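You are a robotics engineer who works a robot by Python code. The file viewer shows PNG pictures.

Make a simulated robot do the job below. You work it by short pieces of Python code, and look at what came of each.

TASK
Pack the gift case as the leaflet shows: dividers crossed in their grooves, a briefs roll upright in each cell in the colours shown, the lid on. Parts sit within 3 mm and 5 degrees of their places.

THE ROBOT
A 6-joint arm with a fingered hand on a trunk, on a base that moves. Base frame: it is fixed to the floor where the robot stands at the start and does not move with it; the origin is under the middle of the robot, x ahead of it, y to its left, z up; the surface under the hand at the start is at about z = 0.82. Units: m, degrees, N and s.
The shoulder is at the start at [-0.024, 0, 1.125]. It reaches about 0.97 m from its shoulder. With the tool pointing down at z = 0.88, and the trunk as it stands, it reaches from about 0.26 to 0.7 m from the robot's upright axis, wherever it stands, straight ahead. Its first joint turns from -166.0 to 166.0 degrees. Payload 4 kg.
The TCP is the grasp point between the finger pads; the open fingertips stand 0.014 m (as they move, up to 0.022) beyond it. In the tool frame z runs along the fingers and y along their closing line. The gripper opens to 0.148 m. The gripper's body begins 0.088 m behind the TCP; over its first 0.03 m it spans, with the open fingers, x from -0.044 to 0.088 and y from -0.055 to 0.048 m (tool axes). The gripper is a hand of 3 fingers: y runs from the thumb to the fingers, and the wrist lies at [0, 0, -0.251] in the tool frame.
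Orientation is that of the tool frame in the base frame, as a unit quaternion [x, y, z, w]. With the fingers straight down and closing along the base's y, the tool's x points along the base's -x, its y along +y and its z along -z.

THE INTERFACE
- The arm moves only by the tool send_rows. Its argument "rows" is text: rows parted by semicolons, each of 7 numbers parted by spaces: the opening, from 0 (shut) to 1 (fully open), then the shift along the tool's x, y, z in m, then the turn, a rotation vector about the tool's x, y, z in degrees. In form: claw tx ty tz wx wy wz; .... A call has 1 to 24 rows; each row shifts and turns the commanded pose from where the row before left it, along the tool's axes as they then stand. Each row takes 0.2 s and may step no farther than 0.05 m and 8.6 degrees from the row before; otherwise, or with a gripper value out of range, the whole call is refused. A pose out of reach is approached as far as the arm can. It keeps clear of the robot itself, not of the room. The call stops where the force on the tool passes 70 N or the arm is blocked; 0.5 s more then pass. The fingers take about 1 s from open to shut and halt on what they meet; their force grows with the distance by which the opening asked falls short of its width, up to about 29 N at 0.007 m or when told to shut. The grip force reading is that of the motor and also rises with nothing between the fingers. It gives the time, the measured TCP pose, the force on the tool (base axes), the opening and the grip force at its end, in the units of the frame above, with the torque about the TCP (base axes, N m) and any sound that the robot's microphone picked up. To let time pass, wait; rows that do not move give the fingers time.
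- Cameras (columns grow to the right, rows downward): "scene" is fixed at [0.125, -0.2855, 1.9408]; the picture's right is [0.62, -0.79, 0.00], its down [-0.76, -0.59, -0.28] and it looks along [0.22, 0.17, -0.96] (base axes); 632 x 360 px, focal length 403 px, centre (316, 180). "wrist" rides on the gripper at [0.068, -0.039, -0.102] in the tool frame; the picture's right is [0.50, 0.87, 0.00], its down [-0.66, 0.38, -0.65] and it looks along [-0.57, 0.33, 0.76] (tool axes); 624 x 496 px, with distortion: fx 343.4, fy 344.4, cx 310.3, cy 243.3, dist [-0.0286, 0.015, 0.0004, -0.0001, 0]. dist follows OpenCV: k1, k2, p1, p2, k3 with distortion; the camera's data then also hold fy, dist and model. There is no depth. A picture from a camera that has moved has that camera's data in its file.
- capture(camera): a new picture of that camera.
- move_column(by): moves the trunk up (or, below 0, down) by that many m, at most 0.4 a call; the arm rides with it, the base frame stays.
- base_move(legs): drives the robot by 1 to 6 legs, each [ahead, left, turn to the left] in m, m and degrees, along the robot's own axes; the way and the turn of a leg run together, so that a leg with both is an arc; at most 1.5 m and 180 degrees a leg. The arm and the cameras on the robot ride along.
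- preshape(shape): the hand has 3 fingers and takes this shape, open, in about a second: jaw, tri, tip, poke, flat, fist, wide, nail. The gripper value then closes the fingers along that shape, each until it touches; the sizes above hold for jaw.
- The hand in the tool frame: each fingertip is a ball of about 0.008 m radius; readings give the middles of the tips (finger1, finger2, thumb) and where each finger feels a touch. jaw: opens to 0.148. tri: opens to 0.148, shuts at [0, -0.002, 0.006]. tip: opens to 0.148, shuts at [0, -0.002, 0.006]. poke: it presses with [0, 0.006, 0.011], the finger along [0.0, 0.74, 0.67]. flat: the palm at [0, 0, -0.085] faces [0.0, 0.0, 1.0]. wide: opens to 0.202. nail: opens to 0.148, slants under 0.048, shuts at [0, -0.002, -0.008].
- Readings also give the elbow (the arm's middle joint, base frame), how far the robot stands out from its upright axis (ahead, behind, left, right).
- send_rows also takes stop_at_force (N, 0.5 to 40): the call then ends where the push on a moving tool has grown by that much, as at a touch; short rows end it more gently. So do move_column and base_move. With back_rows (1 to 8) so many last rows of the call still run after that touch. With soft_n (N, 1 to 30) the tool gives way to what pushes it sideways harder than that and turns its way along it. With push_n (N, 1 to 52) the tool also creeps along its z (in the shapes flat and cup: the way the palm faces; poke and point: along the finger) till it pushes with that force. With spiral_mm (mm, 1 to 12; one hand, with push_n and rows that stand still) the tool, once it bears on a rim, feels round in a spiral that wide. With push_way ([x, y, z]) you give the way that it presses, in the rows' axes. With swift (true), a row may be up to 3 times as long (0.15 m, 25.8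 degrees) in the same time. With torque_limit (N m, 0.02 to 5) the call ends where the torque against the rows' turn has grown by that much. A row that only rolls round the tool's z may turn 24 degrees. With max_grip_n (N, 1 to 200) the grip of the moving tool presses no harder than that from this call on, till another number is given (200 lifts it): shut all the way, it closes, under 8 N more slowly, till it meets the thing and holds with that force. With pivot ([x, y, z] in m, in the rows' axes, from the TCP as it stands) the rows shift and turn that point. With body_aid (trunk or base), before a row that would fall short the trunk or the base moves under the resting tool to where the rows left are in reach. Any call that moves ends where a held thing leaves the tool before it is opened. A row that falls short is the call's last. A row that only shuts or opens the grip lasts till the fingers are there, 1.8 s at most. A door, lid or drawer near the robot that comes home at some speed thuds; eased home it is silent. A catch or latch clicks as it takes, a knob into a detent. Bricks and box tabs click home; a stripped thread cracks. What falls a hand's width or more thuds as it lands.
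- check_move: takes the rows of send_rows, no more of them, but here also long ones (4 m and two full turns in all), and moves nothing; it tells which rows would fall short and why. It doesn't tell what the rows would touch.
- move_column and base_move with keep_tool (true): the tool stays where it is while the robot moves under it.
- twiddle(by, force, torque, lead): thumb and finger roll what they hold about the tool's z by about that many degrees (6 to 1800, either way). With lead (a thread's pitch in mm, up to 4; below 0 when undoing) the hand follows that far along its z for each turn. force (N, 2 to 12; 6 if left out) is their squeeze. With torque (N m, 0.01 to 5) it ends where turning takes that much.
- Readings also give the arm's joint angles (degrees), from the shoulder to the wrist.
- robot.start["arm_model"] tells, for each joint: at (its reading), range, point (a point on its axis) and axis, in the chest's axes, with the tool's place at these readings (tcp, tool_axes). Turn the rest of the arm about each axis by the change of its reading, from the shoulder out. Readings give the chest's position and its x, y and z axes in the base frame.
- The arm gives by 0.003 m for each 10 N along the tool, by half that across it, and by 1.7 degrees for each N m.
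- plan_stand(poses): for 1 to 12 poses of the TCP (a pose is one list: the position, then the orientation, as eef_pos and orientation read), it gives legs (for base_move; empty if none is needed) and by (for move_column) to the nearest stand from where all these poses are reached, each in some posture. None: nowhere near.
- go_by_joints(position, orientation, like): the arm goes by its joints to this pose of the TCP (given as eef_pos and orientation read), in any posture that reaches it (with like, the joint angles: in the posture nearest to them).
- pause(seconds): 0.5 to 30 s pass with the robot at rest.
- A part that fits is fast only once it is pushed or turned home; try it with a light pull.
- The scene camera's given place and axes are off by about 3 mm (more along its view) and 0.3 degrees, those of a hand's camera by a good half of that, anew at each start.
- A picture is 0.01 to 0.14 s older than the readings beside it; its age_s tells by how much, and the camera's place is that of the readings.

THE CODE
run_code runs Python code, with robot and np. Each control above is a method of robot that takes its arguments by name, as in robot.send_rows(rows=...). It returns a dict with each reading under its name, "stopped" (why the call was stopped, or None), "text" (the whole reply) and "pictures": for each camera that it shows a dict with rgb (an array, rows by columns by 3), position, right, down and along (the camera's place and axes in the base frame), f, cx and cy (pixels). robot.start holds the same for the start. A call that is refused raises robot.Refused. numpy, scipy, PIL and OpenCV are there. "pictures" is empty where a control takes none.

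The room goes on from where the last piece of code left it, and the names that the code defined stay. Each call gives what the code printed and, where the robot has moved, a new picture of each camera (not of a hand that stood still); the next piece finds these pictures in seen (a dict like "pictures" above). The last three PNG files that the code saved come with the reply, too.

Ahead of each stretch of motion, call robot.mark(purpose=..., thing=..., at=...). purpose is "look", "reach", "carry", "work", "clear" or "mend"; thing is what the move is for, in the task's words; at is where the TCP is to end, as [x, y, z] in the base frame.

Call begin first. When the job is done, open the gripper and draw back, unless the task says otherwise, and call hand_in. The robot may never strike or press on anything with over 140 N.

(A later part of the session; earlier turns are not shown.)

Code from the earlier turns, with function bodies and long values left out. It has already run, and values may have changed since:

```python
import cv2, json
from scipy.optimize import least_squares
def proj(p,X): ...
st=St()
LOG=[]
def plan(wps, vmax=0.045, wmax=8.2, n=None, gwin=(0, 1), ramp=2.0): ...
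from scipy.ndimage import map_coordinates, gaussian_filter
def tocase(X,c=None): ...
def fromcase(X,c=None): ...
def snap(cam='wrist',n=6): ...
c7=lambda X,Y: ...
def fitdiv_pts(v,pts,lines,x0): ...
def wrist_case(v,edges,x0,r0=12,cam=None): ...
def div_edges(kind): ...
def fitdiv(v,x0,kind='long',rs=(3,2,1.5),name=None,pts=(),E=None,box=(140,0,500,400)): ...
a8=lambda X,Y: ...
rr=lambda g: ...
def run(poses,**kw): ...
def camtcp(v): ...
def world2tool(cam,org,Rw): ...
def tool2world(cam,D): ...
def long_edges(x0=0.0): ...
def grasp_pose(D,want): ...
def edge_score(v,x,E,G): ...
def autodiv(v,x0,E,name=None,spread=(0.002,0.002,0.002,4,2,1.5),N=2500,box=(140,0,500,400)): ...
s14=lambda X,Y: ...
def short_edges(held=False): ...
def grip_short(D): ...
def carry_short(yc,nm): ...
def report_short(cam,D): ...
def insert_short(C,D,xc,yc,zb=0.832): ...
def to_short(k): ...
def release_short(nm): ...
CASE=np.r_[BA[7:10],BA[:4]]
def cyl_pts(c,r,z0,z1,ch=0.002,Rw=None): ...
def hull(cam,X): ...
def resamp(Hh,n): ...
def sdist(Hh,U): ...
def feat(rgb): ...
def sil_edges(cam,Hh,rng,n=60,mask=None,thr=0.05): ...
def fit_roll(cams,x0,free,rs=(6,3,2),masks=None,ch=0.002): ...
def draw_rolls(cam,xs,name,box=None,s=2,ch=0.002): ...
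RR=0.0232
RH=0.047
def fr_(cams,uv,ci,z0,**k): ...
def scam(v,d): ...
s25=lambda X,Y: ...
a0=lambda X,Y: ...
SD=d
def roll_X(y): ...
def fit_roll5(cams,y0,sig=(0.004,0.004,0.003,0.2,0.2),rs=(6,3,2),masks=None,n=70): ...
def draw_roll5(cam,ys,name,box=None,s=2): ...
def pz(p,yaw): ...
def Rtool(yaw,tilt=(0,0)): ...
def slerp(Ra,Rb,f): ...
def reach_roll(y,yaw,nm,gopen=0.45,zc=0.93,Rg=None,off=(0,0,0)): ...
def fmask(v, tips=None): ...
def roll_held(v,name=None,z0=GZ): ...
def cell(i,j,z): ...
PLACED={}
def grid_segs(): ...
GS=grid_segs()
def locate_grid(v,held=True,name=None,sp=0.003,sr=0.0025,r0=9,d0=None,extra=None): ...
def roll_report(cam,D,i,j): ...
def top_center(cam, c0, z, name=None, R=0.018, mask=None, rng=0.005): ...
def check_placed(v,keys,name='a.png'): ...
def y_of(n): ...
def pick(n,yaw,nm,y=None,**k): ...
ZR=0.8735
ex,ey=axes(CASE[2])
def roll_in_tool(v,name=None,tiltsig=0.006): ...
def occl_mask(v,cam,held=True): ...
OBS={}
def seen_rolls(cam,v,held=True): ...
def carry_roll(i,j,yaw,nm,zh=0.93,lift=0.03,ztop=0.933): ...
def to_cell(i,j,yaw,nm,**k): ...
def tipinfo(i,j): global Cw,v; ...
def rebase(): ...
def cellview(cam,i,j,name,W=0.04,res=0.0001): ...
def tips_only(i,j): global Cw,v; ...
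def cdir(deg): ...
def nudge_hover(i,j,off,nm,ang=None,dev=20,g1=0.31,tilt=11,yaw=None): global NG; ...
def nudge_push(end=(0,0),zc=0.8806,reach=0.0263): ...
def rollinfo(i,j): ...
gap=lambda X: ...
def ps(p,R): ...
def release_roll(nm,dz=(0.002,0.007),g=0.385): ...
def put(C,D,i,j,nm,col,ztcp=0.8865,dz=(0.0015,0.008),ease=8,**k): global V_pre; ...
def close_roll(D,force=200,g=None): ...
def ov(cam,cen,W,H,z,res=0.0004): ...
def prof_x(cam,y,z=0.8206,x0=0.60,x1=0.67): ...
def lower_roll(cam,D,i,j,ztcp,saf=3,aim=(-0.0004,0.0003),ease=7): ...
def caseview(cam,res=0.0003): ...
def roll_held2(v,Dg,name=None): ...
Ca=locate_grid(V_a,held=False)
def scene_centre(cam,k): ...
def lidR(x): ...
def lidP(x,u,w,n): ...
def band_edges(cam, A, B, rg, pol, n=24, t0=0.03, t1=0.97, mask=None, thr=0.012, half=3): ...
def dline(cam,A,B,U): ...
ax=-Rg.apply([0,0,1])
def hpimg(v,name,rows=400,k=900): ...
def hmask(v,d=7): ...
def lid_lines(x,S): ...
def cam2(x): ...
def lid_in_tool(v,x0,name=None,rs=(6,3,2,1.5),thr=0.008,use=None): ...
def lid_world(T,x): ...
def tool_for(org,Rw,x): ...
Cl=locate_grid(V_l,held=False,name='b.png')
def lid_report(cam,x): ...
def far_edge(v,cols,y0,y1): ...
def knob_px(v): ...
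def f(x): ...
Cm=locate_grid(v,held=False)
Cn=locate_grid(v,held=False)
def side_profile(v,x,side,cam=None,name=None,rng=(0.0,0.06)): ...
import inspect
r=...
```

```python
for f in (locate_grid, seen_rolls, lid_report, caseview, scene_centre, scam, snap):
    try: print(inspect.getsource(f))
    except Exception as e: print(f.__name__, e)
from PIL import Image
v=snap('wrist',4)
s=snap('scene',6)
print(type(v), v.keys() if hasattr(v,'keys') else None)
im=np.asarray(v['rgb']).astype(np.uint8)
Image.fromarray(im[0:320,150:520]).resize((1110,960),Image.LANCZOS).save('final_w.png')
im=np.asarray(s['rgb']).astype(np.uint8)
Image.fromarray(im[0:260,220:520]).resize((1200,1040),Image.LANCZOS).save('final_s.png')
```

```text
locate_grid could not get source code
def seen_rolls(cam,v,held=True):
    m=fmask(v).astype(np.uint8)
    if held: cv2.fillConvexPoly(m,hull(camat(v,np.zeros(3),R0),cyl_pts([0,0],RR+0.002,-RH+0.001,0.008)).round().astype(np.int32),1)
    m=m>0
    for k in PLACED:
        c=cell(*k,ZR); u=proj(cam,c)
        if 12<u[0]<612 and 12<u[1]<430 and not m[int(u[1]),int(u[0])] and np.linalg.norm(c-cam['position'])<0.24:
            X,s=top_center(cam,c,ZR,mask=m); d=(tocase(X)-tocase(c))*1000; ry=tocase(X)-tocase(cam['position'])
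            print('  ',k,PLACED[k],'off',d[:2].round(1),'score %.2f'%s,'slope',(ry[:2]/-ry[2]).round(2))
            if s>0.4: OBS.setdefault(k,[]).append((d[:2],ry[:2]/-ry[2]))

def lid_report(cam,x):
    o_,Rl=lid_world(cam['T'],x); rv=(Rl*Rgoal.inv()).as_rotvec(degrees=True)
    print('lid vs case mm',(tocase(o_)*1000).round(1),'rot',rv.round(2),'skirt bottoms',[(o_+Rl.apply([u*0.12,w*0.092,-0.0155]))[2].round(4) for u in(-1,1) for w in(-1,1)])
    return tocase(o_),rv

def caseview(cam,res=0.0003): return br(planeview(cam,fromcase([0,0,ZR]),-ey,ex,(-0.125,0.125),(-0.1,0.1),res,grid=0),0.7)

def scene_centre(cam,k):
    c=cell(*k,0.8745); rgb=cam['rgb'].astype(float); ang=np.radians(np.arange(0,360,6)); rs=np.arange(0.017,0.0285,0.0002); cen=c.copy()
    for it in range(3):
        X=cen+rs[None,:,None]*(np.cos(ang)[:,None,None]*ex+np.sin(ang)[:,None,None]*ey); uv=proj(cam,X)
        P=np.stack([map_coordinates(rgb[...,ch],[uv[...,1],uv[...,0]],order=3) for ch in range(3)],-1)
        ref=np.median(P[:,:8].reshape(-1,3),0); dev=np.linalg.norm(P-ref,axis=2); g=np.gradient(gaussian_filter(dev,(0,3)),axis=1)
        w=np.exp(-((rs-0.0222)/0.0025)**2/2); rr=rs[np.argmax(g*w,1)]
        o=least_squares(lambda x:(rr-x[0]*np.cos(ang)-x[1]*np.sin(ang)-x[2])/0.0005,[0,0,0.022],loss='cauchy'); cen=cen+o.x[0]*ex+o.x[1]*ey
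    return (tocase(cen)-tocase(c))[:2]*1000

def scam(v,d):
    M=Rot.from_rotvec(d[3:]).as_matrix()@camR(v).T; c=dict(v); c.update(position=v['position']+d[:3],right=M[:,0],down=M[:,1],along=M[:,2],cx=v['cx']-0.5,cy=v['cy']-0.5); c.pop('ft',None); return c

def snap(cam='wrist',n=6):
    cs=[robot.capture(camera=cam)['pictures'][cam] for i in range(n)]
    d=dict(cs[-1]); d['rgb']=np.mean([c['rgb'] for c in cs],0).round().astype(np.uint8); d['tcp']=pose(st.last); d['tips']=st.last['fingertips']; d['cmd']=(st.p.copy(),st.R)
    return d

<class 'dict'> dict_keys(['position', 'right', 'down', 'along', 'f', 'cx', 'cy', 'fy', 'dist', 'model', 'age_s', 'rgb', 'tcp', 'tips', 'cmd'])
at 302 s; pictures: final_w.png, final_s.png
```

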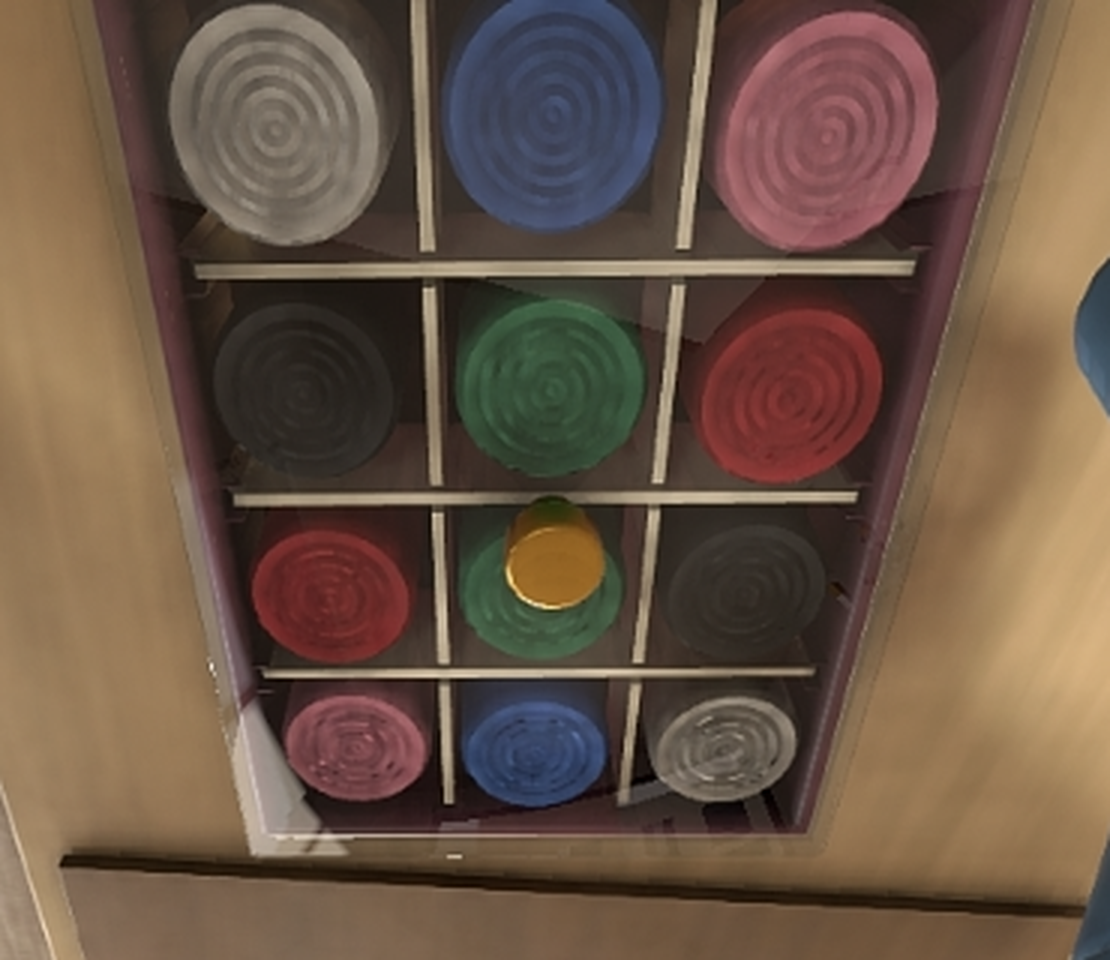

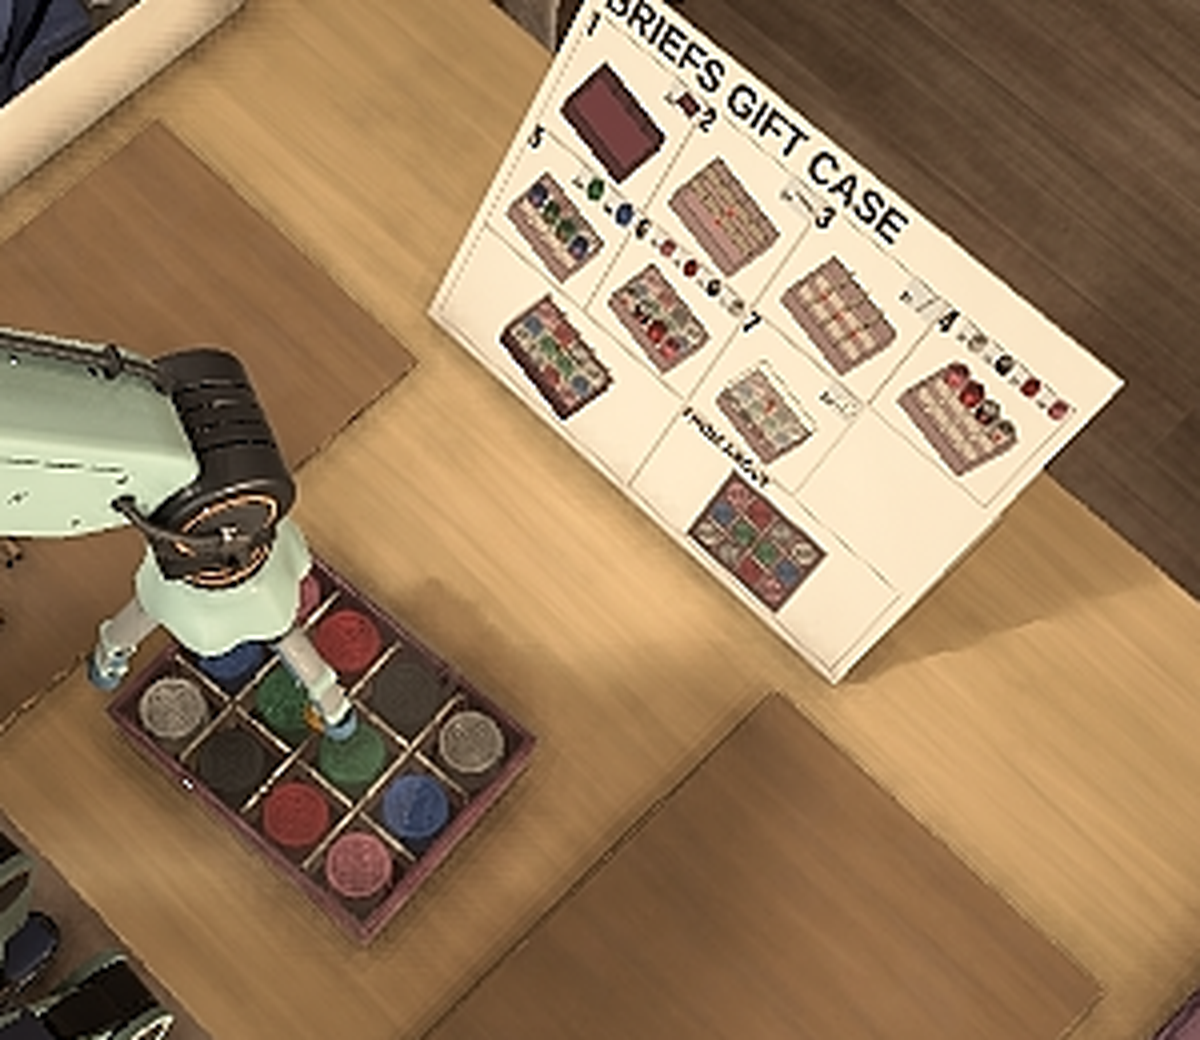

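```python
oldOBS={k:list(x) for k,x in OBS.items()}
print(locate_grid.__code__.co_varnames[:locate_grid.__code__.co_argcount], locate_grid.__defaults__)
try:
    C=locate_grid(v,held=False)
    if isinstance(C,tuple): C=C[0]
    m=fmask(v)>0
    for k in PLACED:
        c=cell(*k,ZR); X,sc=top_center(C,c,ZR,mask=m); d=(tocase(X)-tocase(c))*1000
        print(k,PLACED[k],d[:2].round(1),'%.1f'%np.hypot(*d[:2]),'score %.2f'%sc,'| earlier',[o[0].round(1).tolist() for o in oldOBS.get(k,[])[-2:]])
    Image.fromarray(np.asarray(caseview(C,0.00025)).astype(np.uint8)).save('final_top.png')
except Exception as e:
    import traceback; traceback.print_exc()
S=scam(s,SD)
for k in PLACED:
    d=scene_centre(S,k)-np.array([-0.5,0.7]); print('scene',k,PLACED[k],d.round(1),'%.1f'%np.hypot(*d))
```

```text
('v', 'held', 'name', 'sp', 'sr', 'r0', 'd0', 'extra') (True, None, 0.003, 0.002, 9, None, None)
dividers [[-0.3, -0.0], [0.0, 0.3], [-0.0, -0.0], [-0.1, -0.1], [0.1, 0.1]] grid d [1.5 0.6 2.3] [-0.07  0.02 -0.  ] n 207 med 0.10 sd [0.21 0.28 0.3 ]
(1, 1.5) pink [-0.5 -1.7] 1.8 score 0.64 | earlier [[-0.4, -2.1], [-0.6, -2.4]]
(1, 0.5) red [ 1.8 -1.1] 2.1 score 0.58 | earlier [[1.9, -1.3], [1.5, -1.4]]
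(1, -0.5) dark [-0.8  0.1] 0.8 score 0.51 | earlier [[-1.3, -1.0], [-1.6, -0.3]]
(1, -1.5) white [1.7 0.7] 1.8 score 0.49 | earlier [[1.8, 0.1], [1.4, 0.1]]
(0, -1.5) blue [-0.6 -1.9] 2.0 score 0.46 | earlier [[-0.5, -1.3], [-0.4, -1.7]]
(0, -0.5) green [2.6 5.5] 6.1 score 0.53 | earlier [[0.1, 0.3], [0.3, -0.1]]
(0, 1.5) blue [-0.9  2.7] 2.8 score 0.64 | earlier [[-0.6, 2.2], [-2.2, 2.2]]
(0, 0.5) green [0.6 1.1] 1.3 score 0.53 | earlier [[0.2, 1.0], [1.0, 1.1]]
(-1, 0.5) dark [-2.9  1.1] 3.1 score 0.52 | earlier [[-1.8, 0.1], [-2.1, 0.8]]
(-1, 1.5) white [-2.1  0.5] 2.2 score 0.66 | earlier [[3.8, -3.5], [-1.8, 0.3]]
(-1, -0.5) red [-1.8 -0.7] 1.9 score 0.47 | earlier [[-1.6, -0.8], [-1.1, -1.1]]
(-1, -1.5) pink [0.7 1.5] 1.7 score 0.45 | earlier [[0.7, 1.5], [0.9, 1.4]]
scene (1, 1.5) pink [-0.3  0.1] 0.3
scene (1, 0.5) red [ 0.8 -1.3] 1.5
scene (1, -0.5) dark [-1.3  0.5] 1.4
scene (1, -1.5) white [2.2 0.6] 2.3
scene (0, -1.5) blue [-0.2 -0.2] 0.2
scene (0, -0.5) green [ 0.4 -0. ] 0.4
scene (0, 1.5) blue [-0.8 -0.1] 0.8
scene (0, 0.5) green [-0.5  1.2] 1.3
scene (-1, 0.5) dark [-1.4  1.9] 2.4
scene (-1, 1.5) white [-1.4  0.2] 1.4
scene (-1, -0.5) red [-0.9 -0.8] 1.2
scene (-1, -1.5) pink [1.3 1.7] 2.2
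at 302 s; pictures: final_top.png
```

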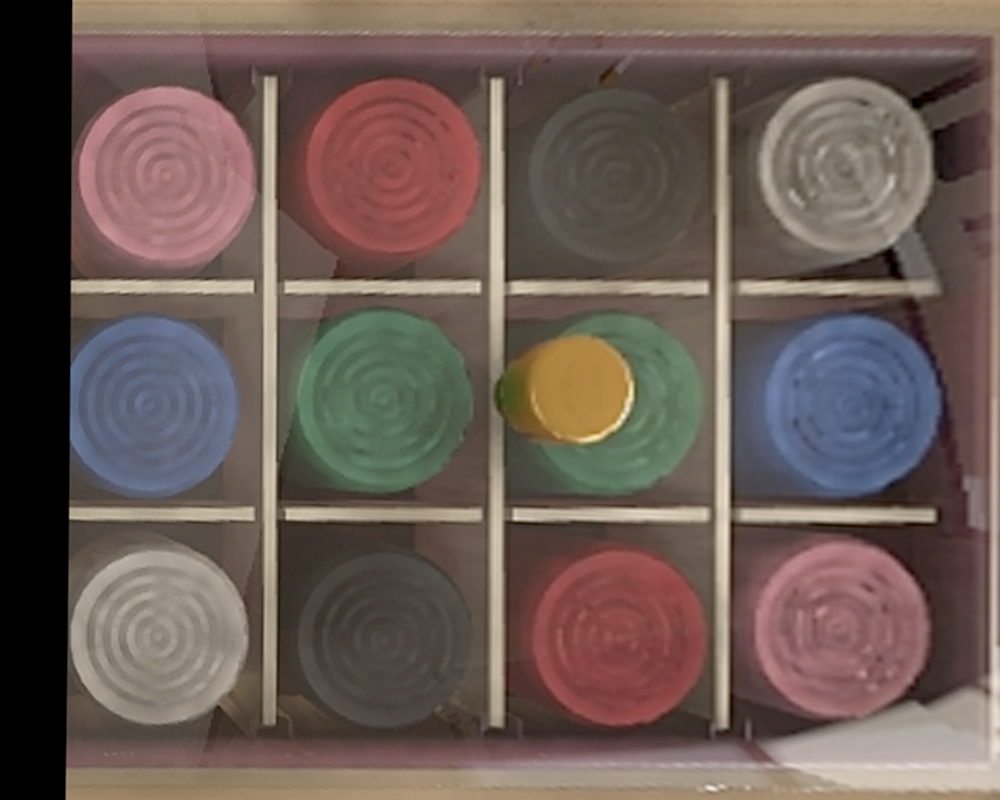

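```python
print('ZR',ZR,'CASE',CASE,'RR',RR,'RH',RH)
for k in [(1,1.5),(0,0.5),(-1,0.5),(-1,1.5)]: print(k,tocase(cell(*k,ZR)))
for k in PLACED:
    print(k,PLACED[k],[(o[0].round(1).tolist(),o[1].round(2).tolist()) for o in oldOBS.get(k,[])])
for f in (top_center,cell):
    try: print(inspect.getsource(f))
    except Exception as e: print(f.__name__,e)
print(tocase(C['position']))
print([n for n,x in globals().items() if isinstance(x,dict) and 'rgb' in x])
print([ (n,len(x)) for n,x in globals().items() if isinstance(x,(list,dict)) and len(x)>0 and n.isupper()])
```

```text
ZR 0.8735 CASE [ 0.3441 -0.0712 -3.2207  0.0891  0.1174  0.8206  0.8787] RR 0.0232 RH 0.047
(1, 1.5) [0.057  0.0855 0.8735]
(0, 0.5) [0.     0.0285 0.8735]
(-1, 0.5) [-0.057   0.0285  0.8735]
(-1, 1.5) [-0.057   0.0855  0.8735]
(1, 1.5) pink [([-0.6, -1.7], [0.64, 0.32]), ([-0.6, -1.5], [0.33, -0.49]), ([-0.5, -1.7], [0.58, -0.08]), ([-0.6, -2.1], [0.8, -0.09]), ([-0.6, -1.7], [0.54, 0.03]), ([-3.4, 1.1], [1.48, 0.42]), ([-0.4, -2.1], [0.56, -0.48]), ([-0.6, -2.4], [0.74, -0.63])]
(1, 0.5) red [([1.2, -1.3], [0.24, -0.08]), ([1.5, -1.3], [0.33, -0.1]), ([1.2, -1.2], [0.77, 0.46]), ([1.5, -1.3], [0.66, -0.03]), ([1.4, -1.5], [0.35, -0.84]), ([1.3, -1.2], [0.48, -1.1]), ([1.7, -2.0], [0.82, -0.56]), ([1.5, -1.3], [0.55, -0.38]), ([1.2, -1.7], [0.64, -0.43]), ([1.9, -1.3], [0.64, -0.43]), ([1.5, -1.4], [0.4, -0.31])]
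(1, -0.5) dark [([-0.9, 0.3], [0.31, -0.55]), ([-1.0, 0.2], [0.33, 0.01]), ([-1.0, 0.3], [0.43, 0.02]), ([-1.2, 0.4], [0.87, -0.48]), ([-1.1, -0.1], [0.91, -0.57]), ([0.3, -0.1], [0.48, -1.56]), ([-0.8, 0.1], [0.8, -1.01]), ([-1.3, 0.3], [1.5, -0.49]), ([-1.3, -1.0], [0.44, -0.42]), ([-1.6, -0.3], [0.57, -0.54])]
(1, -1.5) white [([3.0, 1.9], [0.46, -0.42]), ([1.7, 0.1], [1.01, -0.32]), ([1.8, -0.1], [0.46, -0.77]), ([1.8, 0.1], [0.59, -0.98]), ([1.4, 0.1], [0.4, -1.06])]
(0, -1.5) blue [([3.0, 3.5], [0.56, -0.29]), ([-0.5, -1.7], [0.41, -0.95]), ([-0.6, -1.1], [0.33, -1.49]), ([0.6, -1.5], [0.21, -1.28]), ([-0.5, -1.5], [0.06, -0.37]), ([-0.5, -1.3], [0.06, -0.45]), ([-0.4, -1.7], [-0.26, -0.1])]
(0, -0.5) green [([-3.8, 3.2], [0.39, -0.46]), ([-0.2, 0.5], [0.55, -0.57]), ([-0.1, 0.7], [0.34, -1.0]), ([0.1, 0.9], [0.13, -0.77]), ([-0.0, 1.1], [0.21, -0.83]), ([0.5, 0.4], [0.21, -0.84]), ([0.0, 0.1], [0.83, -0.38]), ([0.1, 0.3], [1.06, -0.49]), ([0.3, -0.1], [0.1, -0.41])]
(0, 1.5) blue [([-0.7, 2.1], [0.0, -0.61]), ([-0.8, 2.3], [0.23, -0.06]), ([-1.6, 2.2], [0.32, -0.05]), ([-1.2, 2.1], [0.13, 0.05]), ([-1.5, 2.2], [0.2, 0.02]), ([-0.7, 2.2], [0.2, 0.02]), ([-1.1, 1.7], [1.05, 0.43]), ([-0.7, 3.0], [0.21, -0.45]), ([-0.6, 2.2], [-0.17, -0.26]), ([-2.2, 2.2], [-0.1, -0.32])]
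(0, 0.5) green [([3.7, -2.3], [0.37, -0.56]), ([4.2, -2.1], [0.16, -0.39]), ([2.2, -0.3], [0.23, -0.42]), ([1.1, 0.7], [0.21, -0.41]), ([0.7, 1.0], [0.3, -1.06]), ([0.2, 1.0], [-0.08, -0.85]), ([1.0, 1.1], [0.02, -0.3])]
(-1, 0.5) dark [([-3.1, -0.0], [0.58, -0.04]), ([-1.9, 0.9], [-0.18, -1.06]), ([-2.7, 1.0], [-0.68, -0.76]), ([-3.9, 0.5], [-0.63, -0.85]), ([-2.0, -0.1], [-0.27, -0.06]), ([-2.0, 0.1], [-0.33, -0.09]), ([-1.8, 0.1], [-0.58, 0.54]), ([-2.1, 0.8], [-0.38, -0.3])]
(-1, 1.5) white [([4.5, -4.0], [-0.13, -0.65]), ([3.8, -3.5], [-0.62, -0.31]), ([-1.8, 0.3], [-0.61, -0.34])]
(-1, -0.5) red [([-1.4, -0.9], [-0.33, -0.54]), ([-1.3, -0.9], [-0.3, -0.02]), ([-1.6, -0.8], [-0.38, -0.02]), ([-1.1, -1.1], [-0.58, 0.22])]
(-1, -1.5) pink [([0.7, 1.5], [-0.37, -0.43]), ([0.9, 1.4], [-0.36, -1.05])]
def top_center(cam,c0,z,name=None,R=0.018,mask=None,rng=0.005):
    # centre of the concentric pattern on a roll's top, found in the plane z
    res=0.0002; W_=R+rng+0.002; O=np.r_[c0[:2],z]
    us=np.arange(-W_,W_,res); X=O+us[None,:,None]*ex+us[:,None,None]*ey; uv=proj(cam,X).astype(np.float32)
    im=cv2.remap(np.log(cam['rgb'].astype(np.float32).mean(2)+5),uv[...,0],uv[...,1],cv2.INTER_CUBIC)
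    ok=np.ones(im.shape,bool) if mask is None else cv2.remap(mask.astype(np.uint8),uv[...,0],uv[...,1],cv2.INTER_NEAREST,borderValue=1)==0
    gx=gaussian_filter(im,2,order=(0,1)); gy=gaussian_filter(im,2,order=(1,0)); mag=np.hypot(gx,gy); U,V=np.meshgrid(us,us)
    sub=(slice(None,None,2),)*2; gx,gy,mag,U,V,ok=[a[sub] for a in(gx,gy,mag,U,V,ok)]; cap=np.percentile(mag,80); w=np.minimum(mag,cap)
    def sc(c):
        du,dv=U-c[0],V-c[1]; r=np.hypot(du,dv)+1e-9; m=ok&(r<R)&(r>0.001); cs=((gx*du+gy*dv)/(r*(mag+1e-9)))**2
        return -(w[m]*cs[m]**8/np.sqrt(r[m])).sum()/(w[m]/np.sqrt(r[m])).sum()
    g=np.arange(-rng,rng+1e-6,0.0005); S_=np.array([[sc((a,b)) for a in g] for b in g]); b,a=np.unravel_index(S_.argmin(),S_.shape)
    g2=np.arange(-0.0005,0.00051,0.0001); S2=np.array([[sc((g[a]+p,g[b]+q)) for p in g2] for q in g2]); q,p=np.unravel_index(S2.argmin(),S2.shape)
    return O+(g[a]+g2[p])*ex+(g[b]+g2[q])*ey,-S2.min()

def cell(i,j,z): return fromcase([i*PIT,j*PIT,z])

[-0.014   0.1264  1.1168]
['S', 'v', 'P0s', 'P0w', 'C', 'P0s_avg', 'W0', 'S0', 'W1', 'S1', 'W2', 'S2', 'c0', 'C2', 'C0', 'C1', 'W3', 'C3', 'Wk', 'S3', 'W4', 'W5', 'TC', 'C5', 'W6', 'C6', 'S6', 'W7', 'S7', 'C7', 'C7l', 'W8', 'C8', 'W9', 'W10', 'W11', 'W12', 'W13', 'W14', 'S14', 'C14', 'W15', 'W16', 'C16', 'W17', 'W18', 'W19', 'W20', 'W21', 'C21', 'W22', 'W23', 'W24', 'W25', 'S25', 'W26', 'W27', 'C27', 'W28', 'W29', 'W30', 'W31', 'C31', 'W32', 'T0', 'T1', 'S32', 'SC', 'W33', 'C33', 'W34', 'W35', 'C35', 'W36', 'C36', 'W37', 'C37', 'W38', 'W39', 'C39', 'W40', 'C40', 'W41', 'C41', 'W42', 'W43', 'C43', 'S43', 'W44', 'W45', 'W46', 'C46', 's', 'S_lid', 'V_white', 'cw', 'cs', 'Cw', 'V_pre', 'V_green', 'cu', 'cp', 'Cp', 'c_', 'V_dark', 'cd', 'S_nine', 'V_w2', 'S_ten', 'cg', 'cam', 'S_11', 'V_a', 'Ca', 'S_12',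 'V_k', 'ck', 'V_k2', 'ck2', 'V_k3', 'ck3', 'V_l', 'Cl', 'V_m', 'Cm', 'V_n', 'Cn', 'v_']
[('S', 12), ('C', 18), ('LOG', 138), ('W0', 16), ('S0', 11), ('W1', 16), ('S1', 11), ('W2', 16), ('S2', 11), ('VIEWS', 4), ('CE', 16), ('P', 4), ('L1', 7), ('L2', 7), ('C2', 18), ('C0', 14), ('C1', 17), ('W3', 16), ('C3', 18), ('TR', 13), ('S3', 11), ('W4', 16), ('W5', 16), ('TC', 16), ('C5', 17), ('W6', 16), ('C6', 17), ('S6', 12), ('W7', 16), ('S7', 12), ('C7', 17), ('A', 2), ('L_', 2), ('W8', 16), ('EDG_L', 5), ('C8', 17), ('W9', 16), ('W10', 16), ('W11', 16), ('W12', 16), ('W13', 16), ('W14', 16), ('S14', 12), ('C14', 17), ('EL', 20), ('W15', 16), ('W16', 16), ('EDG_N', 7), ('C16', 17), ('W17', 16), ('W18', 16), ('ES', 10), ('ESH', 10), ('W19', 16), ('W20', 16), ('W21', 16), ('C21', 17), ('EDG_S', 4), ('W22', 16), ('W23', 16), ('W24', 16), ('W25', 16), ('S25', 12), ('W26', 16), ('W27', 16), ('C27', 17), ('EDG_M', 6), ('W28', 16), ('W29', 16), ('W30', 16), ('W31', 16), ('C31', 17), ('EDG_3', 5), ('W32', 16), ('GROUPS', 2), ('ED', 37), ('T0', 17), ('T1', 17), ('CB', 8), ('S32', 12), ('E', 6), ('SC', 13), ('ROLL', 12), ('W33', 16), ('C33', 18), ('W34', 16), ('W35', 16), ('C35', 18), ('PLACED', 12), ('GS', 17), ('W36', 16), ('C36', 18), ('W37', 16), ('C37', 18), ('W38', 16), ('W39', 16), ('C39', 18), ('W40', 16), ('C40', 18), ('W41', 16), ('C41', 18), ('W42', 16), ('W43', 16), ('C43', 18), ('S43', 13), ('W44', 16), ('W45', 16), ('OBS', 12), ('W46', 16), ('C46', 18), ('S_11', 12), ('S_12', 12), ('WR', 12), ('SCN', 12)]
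at 302 s; pictures: none, as the robot has not moved
```

```python
vv=snap('wrist',30)
C=locate_grid(vv,held=False); C=C[0] if isinstance(C,tuple) else C
m=fmask(vv)>0
def best_prev(k):
    o=[a for a,sl in oldOBS[k] if np.hypot(*sl)<0.9]
    o=o[-4:] if k not in [(-1,1.5),(0,0.5)] else o[-1:] if k==(-1,1.5) else o[-3:]
    if k==(1,-1.5): o=[a for a,sl in oldOBS[k]][1:]
    return np.median(o,0)
now={}
for k in PLACED:
    c=cell(*k,ZR); X,sc=top_center(C,c,ZR,mask=m); now[k]=((tocase(X)-tocase(c))*1000)[:2]
ks=[k for k in PLACED if k not in [(0,-0.5),(-1,0.5)]]
Pk=np.array([[k[0]*57,k[1]*57] for k in ks]); Dk=np.array([now[k]-best_prev(k) for k in ks])
A_=np.c_[np.ones(len(ks)),Pk]; co=np.linalg.lstsq(A_,Dk,rcond=None)[0]
print('affine',co.round(4),'res',(Dk-A_@co).round(2).tolist())
for k in PLACED:
    d=now[k]-np.r_[1,k[0]*57,k[1]*57]@co
    print(k,PLACED[k],'raw',now[k].round(1),'corr',d.round(1),'%.1f'%np.hypot(*d),'prev',best_prev(k).round(1))
def zoom(cam,k,res=0.00008):
    c=cell(*k,ZR); us=np.arange(-0.036,0.036,res); X=c-us[None,:,None]*ey-us[:,None,None]*ex; uv=proj(cam,X).astype(np.float32)
    im=cv2.remap(cam['rgb'].astype(np.float32),uv[...,0],uv[...,1],cv2.INTER_CUBIC)
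    lo,hi=np.percentile(im,1),np.percentile(im,85); im=np.clip((im-lo)/(hi-lo),0,1)*255; im=np.ascontiguousarray(im.astype(np.uint8))
    n=len(us)//2; cv2.circle(im,(n,n),int(0.003/res),(0,255,0),1); cv2.drawMarker(im,(n,n),(255,0,0),0,10,1); cv2.circle(im,(n,n),int(RR/res),(255,255,0),1)
    return im
Image.fromarray(np.hstack([zoom(C,(-1,0.5)),zoom(Cn,(-1,0.5))])).save('dark_zoom.png')
for nm,cam_ in (('Cl',Cl),('Cm',Cm),('Cn',Cn),('Ca',Ca)):
    c=cell(-1,0.5,ZR); u=proj(cam_,c); X,sc=top_center(cam_,c,ZR); print(nm,u.round(0),((tocase(X)-tocase(c))*1000)[:2].round(1),round(sc,2),tocase(cam_['position']))
```

```text
dividers [[-0.3, -0.0], [0.0, 0.3], [-0.0, -0.0], [-0.1, -0.1], [0.0, 0.1]] grid d [1.5 0.6 2.3] [-0.07  0.02 -0.  ] n 207 med 0.11 sd [0.21 0.28 0.3 ]
affine [[-0.0732  0.1569]
 [ 0.0032  0.0023]
 [-0.      0.001 ]] res [[0.14, -0.17], [0.19, -0.07], [0.14, 0.09], [-0.26, 0.4], [0.02, -0.67], [-0.13, 0.26], [-0.33, -0.09], [0.06, -0.01], [-0.1, 0.0], [0.25, 0.26]]
(1, 1.5) pink raw [-0.3 -1.7] corr [-0.4 -2.1] 2.1 prev [-0.5 -1.9]
(1, 0.5) red raw [ 1.8 -1.1] corr [ 1.7 -1.4] 2.2 prev [ 1.5 -1.4]
(1, -0.5) dark raw [-0.9  0.3] corr [-1.  0.] 1.0 prev [-1.1 -0. ]
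(1, -1.5) white raw [1.6 0.7] corr [1.5 0.5] 1.6 prev [1.7 0.1]
(0, -1.5) blue raw [-0.5 -2. ] corr [-0.4 -2.1] 2.1 prev [-0.4 -1.4]
(0, -0.5) green raw [2.6 5.5] corr [2.7 5.4] 6.0 prev [0.2 0.6]
(0, 1.5) blue raw [-0.9  2.7] corr [-0.8  2.5] 2.6 prev [-0.7  2.2]
(0, 0.5) green raw [0.6 1.1] corr [0.7 0.9] 1.1 prev [1. 1.]
(-1, 0.5) dark raw [-2.9  1.1] corr [-2.6  1. ] 2.8 prev [-2.   0.1]
(-1, 1.5) white raw [-2.   0.4] corr [-1.7  0.3] 1.8 prev [-1.8  0.3]
(-1, -0.5) red raw [-1.7 -0.9] corr [-1.4 -0.9] 1.7 prev [-1.4 -0.9]
(-1, -1.5) pink raw [0.7 1.7] corr [1.  1.8] 2.0 prev [0.7 1.5]
Cl [183.  97.] [-2.1  0.8] 0.62 [-0.0018  0.0743  1.0247]
Cm [158. 121.] [-2.4  0.7] 0.64 [0.0012 0.0751 1.0006]
Cn [158. 121.] [-3.4  0.1] 0.63 [0.001  0.0754 1.0002]
Ca [15. 40.] [-1.8  0.1] 0.51 [ 0.046  -0.0688  1.0539]
at 302 s; pictures: dark_zoom.png
```

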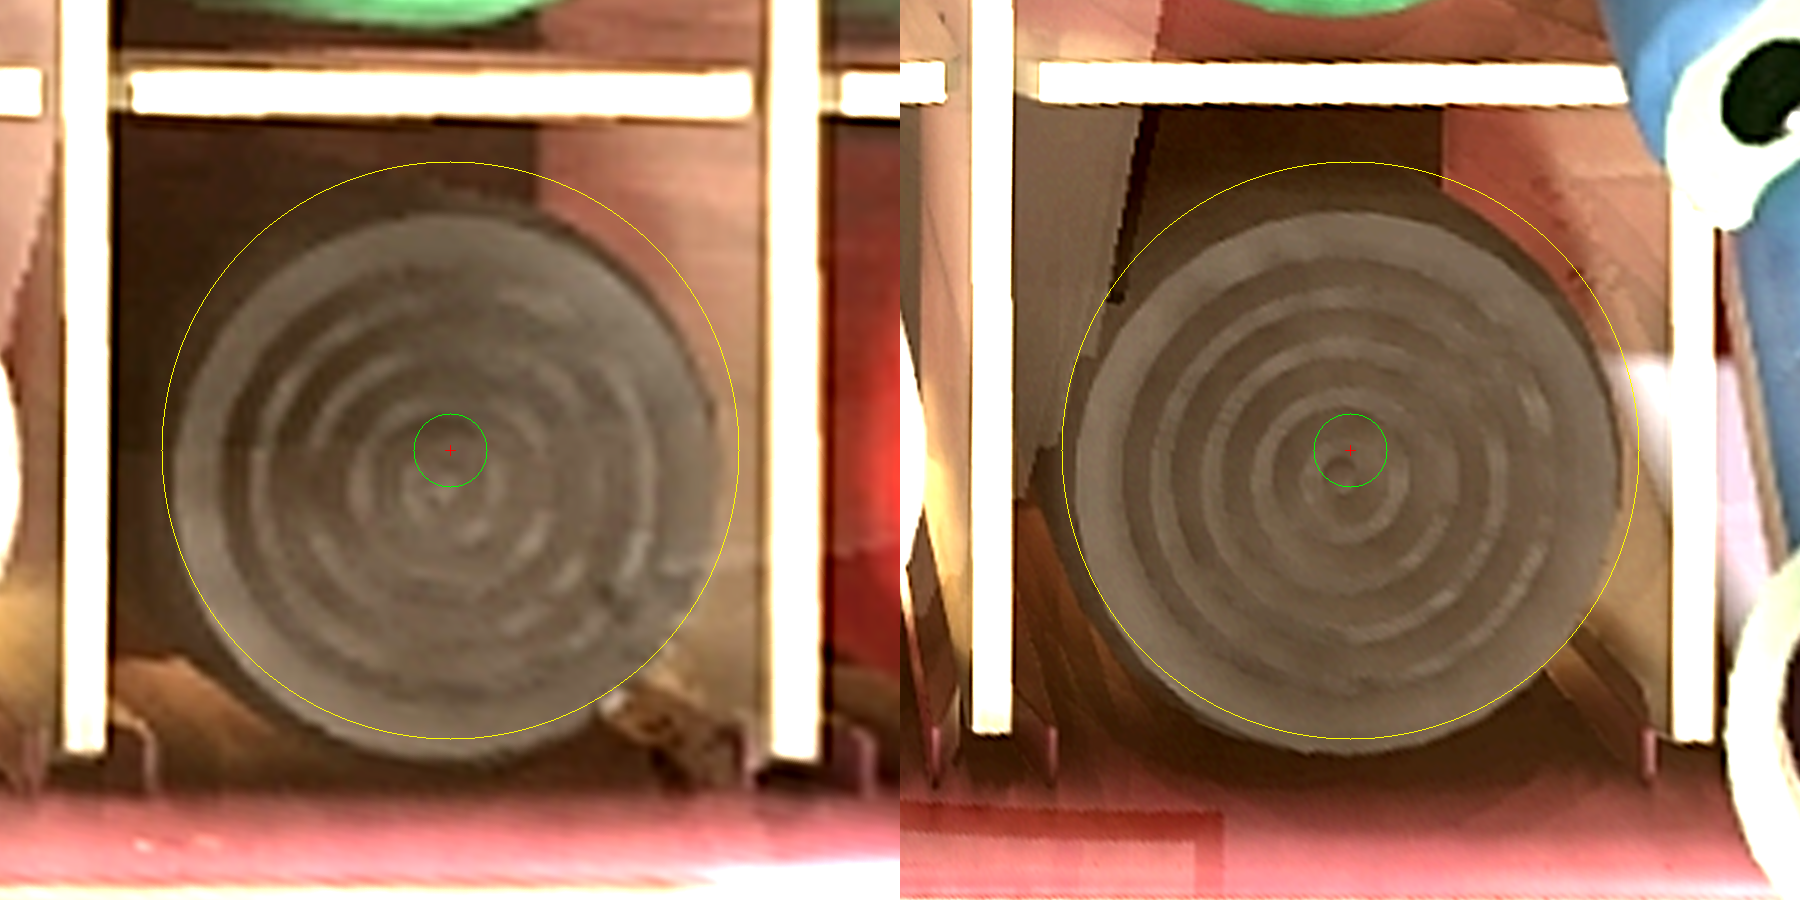

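```python
cams={n:globals()[n] for n in ['cd','cg','Ca','ck','ck2','ck3','Cl','Cm','Cn','C','Cw','Cp','cu','cp','cw'] if n in globals()}
for n,c_ in cams.items():
    u=proj(c_,cell(-1,0.5,ZR)); print(n,u.round(0),tocase(c_['position']).round(3),list(c_.keys())[-4:])
print(GS)
```

```text
cd [-10000. -10000.] [ 0.121 -0.323  0.976] ['cmd', 'fz', 'T', 'ft']
cg [-10000. -10000.] [ 0.207 -0.285  0.967] ['cmd', 'fz', 'T', 'ft']
Ca [15. 40.] [ 0.046 -0.069  1.054] ['cmd', 'fz', 'T', 'q']
ck [528. 479.] [0.419 0.322 0.99 ] ['tips', 'cmd', 'fz', 'T']
ck2 [537. 503.] [0.422 0.322 0.957] ['tips', 'cmd', 'fz', 'T']
ck3 [537. 503.] [0.422 0.322 0.958] ['tips', 'cmd', 'fz', 'T']
Cl [183.  97.] [-0.002  0.074  1.025] ['cmd', 'fz', 'T', 'q']
Cm [158. 121.] [0.001 0.075 1.001] ['cmd', 'fz', 'T', 'q']
Cn [158. 121.] [0.001 0.075 1.   ] ['cmd', 'fz', 'T', 'q']
C [255. 132.] [-0.014  0.126  1.117] ['cmd', 'fz', 'T', 'q']
Cw [407. 246.] [0.009 0.124 0.985] ['cmd', 'fz', 'T', 'q']
Cp [173. 129.] [-0.039  0.094  0.988] ['cmd', 'fz', 'T', 'q']
cu [152. 111.] [-0.017  0.08   1.012] ['tips', 'cmd', 'fz', 'T']
cp [176. 133.] [-0.041  0.094  0.987] ['tips', 'cmd', 'fz', 'T']
cw [4724. -910.] [-0.237 -0.159  0.974] ['tips', 'cmd', 'fz', 'T']
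[(array([-0.0285, -0.108 ,  0.8715]), array([-0.0285, -0.063 ,  0.8715]), array([1., 0., 0.])), (array([-0.0285, -0.051 ,  0.8715]), array([-0.0285, -0.006 ,  0.8715]), array([1., 0., 0.])), (array([-0.0285,  0.006 ,  0.8715]), array([-0.0285,  0.051 ,  0.8715]), array([1., 0., 0.])), (array([-0.0285,  0.063 ,  0.8715]), array([-0.0285,  0.108 ,  0.8715]), array([1., 0., 0.])), (array([ 0.0285, -0.108 ,  0.8715]), array([ 0.0285, -0.063 ,  0.8715]), array([1., 0., 0.])), (array([ 0.0285, -0.051 ,  0.8715]), array([ 0.0285, -0.006 ,  0.8715]), array([1., 0., 0.])), (array([0.0285, 0.006 , 0.8715]), array([0.0285, 0.051 , 0.8715]), array([1., 0., 0.])), (array([0.0285, 0.063 , 0.8715]), array([0.0285, 0.108 , 0.8715]), array([1., 0., 0.])), (array([-0.079 , -0.057 ,  0.8715]), array([-0.033 , -0.057 ,  0.8715]), array([0., 1., 0.])), (array([-0.024 , -0.057 ,  0.8715]), array([ 0.024 , -0.057 ,  0.8715]), array([0., 1., 0.])), (array([ 0.033 , -0.057 ,  0.8715]), array([ 0.079 , -0.057 ,  0.8715]), array([0., 1., 0.])), (array([-0.079 ,  0.    ,  0.8715]), array([-0.033 ,  0.    ,  0.8715]), array([0., 1., 0.])), (array([-0.024 ,  0.    ,  0.8715]), array([0.024 , 0.    , 0.8715]), array([0., 1., 0.])), (array([0.033 , 0.    , 0.8715]), array([0.079 , 0.    , 0.8715]), array([0., 1., 0.])), (array([-0.079 ,  0.057 ,  0.8715]), array([-0.033 ,  0.057 ,  0.8715]), array([0., 1., 0.])), (array([-0.024 ,  0.057 ,  0.8715]), array([0.024 , 0.057 , 0.8715]), array([0., 1., 0.])), (array([0.033 , 0.057 , 0.8715]), array([0.079 , 0.057 , 0.8715]), array([0., 1., 0.]))]
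at 302 s; pictures: none, as the robot has not moved
```

```python
def outline(cam,k,z=ZR,c0=None,msk=None,ret=False):
    c=cell(*k,z); cen=c.copy() if c0 is None else c+c0[0]/1000*ex+c0[1]/1000*ey
    g_=np.log(cam['rgb'].astype(float).mean(2)+5); ang=np.radians(np.arange(0,360,3)); rs=np.arange(0.0195,0.0240,0.00005)
    for it in range(3):
        X=cen+rs[None,:,None]*(np.cos(ang)[:,None,None]*ex+np.sin(ang)[:,None,None]*ey); uv=proj(cam,X)
        P=map_coordinates(g_,[uv[...,1],uv[...,0]],order=3,mode='nearest'); G=np.gradient(gaussian_filter(P,(1,3),mode=('wrap','nearest')),axis=1)
        i=np.argmin(G[:,5:-5],1)+5; rr=rs[i]; stg=-G[np.arange(len(i)),i]
        u=uv[np.arange(len(i)),i]; ok=(u[:,0]>2)&(u[:,0]<621)&(u[:,1]>2)&(u[:,1]<493)&(stg>0.15*np.percentile(stg,75))
        if msk is not None: ok&=~msk[np.clip(u[:,1].round().astype(int),0,495),np.clip(u[:,0].round().astype(int),0,623)]
        if ok.sum()<40: return None
        o=least_squares(lambda x:(rr[ok]-x[0]*np.cos(ang[ok])-x[1]*np.sin(ang[ok])-x[2])/0.0002,[0,0,0.0217],loss='cauchy'); cen=cen+o.x[0]*ex+o.x[1]*ey
    return (tocase(cen)-tocase(c))[:2]*1000,o.x[2]*1000,int(ok.sum()),np.median(abs(o.fun))*0.2
tiles=[]
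for n in ['Ca','Cw','Cp','Cl','Cm','Cn','C']:
    c_=cams[n]; print(n)
    for k in PLACED:
        c=cell(*k,ZR); u=proj(c_,c)
        if not(20<u[0]<604 and 20<u[1]<300): continue
        if n!='C' and k[1]<0.4: continue
        o=outline(c_,k,c0=best_prev(k))
        if o is None: continue
        ry=tocase(c)-tocase(c_['position'])
        print('   ',k,PLACED[k],o[0].round(2),'|%.2f|'%np.hypot(*o[0]),'R %.2f n %d res %.2f'%o[1:],'slope',(ry[:2]/-ry[2]).round(2))
    if n!='Ca': tiles.append(zoom(c_,(-1,0.5),0.00014))
Image.fromarray(np.vstack([np.hstack(tiles[:3]),np.hstack(tiles[3:6])])).save('dark_zoom.png')
```

```text
Ca
Cw
    (0, 1.5) blue [-0.91  2.77] |2.91| R 23.03 n 78 res 0.03 slope [-0.08 -0.34]
    (0, 0.5) green [0.2  0.09] |0.22| R 21.65 n 82 res 0.05 slope [-0.08 -0.86]
    (-1, 0.5) dark [-3.22  0.12] |3.22| R 21.65 n 109 res 0.05 slope [-0.59 -0.86]
    (-1, 1.5) white [-2.49 -0.07] |2.49| R 21.75 n 107 res 0.05 slope [-0.59 -0.34]
Cp
    (1, 1.5) pink [ 0.37 -2.15] |2.18| R 21.65 n 83 res 0.05 slope [ 0.84 -0.08]
    (1, 0.5) red [ 2.44 -2.04] |3.18| R 21.68 n 108 res 0.07 slope [ 0.84 -0.57]
    (0, 1.5) blue [-0.31  1.93] |1.96| R 21.58 n 88 res 0.03 slope [ 0.34 -0.08]
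    (0, 0.5) green [-1.74  0.66] |1.86| R 20.91 n 91 res 0.46 slope [ 0.34 -0.57]
    (-1, 0.5) dark [-1.22  1.33] |1.80| R 21.65 n 79 res 1.18 slope [-0.15 -0.57]
Cl
    (1, 0.5) red [ 1.92 -1.72] |2.57| R 21.62 n 120 res 0.03 slope [ 0.39 -0.3 ]
    (0, 0.5) green [0.85 0.66] |1.08| R 21.60 n 120 res 0.04 slope [ 0.01 -0.3 ]
    (-1, 0.5) dark [-2.38  0.58] |2.45| R 21.61 n 116 res 0.04 slope [-0.36 -0.3 ]
Cm
    (1, 0.5) red [ 1.99 -1.78] |2.67| R 21.68 n 119 res 0.03 slope [ 0.44 -0.37]
    (0, 0.5) green [0.7 0.5] |0.85| R 21.71 n 116 res 0.06 slope [-0.01 -0.37]
    (-1, 0.5) dark [-2.6   0.45] |2.64| R 21.65 n 113 res 0.01 slope [-0.46 -0.37]
Cn
    (1, 0.5) red [ 2.04 -1.88] |2.77| R 21.65 n 118 res 0.05 slope [ 0.44 -0.37]
    (0, 0.5) green [0.79 0.44] |0.90| R 21.70 n 120 res 0.05 slope [-0.01 -0.37]
    (-1, 0.5) dark [-2.6   0.36] |2.63| R 21.67 n 112 res 0.03 slope [-0.46 -0.37]
C
    (1, 1.5) pink [-0.21 -2.03] |2.04| R 21.82 n 120 res 0.11 slope [ 0.29 -0.17]
    (1, 0.5) red [ 1.74 -1.71] |2.44| R 21.70 n 120 res 0.05 slope [ 0.29 -0.4 ]
    (1, -0.5) dark [-0.81 -0.36] |0.88| R 21.69 n 120 res 0.09 slope [ 0.29 -0.64]
    (1, -1.5) white [ 1.88 -1.03] |2.14| R 21.89 n 120 res 0.09 slope [ 0.29 -0.87]
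    (0, -1.5) blue [-0.72 -2.7 ] |2.79| R 21.87 n 120 res 0.08 slope [ 0.06 -0.87]
    (0, -0.5) green [-0.32 -0.4 ] |0.52| R 21.76 n 120 res 0.11 slope [ 0.06 -0.64]
    (0, 1.5) blue [-0.98  2.32] |2.52| R 21.71 n 99 res 0.06 slope [ 0.06 -0.17]
    (0, 0.5) green [0.49 0.47] |0.68| R 21.82 n 120 res 0.13 slope [ 0.06 -0.4 ]
    (-1, 0.5) dark [-2.93  0.47] |2.97| R 21.70 n 102 res 0.05 slope [-0.18 -0.4 ]
    (-1, 1.5) white [-2.01 -0.35] |2.04| R 22.25 n 111 res 0.22 slope [-0.18 -0.17]
    (-1, -0.5) red [-2.47 -1.37] |2.82| R 21.77 n 120 res 0.07 slope [-0.18 -0.64]
    (-1, -1.5) pink [-0.32  0.02] |0.33| R 21.89 n 120 res 0.09 slope [-0.18 -0.87]
at 302 s; pictures: dark_zoom.png
```

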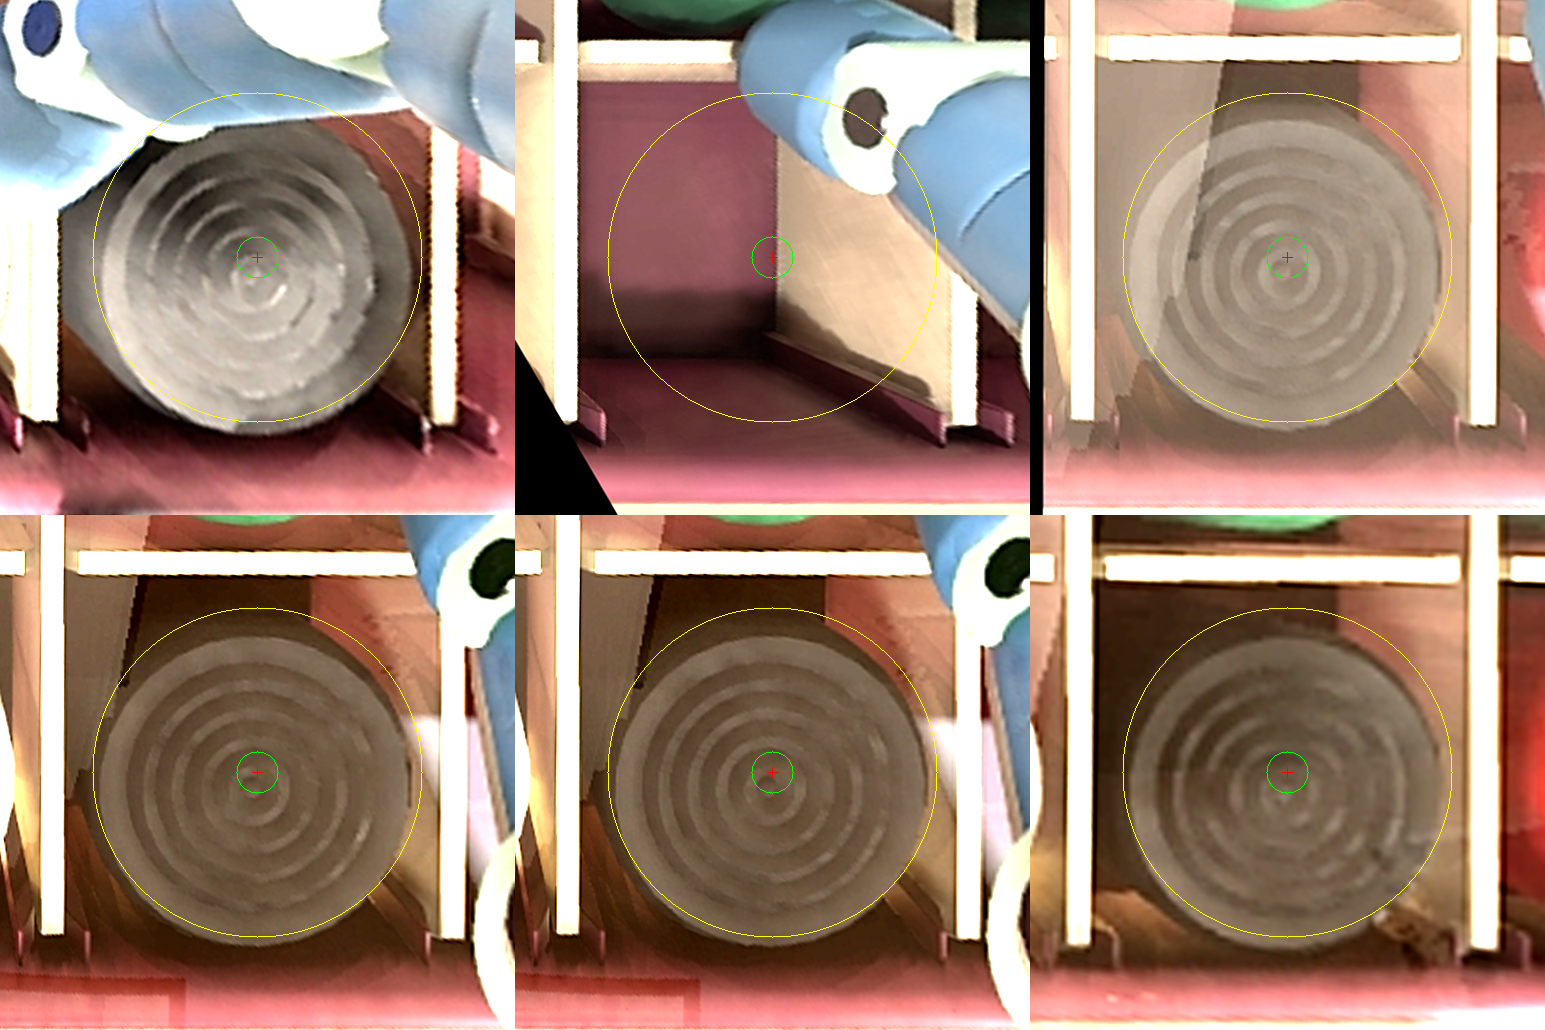

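```python
def strip(cam,z,xr,yr,res=0.00006):
    xs=np.arange(xr[0],xr[1],res*np.sign(xr[1]-xr[0])); ys=np.arange(yr[0],yr[1],res*np.sign(yr[1]-yr[0]))
    O=fromcase([0,0,z]); X=O+xs[:,None,None]*ex+ys[None,:,None]*ey; uv=proj(cam,X).astype(np.float32)
    return cv2.remap(cam['rgb'].astype(np.float32),uv[...,0],uv[...,1],cv2.INTER_CUBIC),xs,ys
rows_=[]
for n in ['Cm','C']:
    t=[]
    for sg in (-1,1):
        im,xs,ys=strip(cams[n],0.8787,(sg*0.070,sg*0.098),(0.066,0.020) if n=='Cm' else (0.066,0.020))
        im=np.clip((im/140)**0.8,0,1)*255; im=np.ascontiguousarray(im.astype(np.uint8))
        for x in range(70,98,2):
            j=int((x-70)/0.06); cv2.line(im,(0,j),(25,j),(0,255,0),1); cv2.putText(im,str(x),(28,j+4),0,0.45,(0,255,0),1)
            cv2.line(im,(im.shape[1]-25,j),(im.shape[1],j),(0,255,0),1)
        t.append(im)
    h=min(a.shape[0] for a in t); rows_.append(np.hstack([a[:h] for a in t]))
Image.fromarray(np.vstack(rows_)).save('walls.png')
import matplotlib; matplotlib.use('Agg'); import matplotlib.pyplot as plt
fig,ax=plt.subplots(4,1,figsize=(13,12))
for a,(n,yr) in zip(ax,[('Cl',(0.045,0.012)),('Cm',(0.045,0.02)),('C',(0.045,0.012)),('C',(-0.012,-0.1))]):
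    for sg,cl in ((-1,'b'),(1,'r')):
        im,xs,ys=strip(cams[n],0.8787,(sg*0.078,sg*0.098),yr,0.0001)
        for ch,ls in ((0,'-'),(1,':')): a.plot(abs(xs)*1000,np.median(im[...,ch],1),cl+ls)
    a.set_title(n+str(yr)+' near=blue far=red'); a.set_xticks(range(78,99)); a.grid()
plt.tight_layout(); plt.savefig('prof.png',dpi=90)
```

```text
code184:10: RuntimeWarning: invalid value encountered in power
  im=np.clip((im/140)**0.8,0,1)*255; im=np.ascontiguousarray(im.astype(np.uint8))
code184:10: RuntimeWarning: invalid value encountered in cast
  im=np.clip((im/140)**0.8,0,1)*255; im=np.ascontiguousarray(im.astype(np.uint8))
Traceback (most recent call last):
  File "code184", line 17, in <module>
    import matplotlib; matplotlib.use('Agg'); import matplotlib.pyplot as plt
    ^^^^^^^^^^^^^^^^^
ModuleNotFoundError: No module named 'matplotlib'
at 302 s; pictures: walls.png
```

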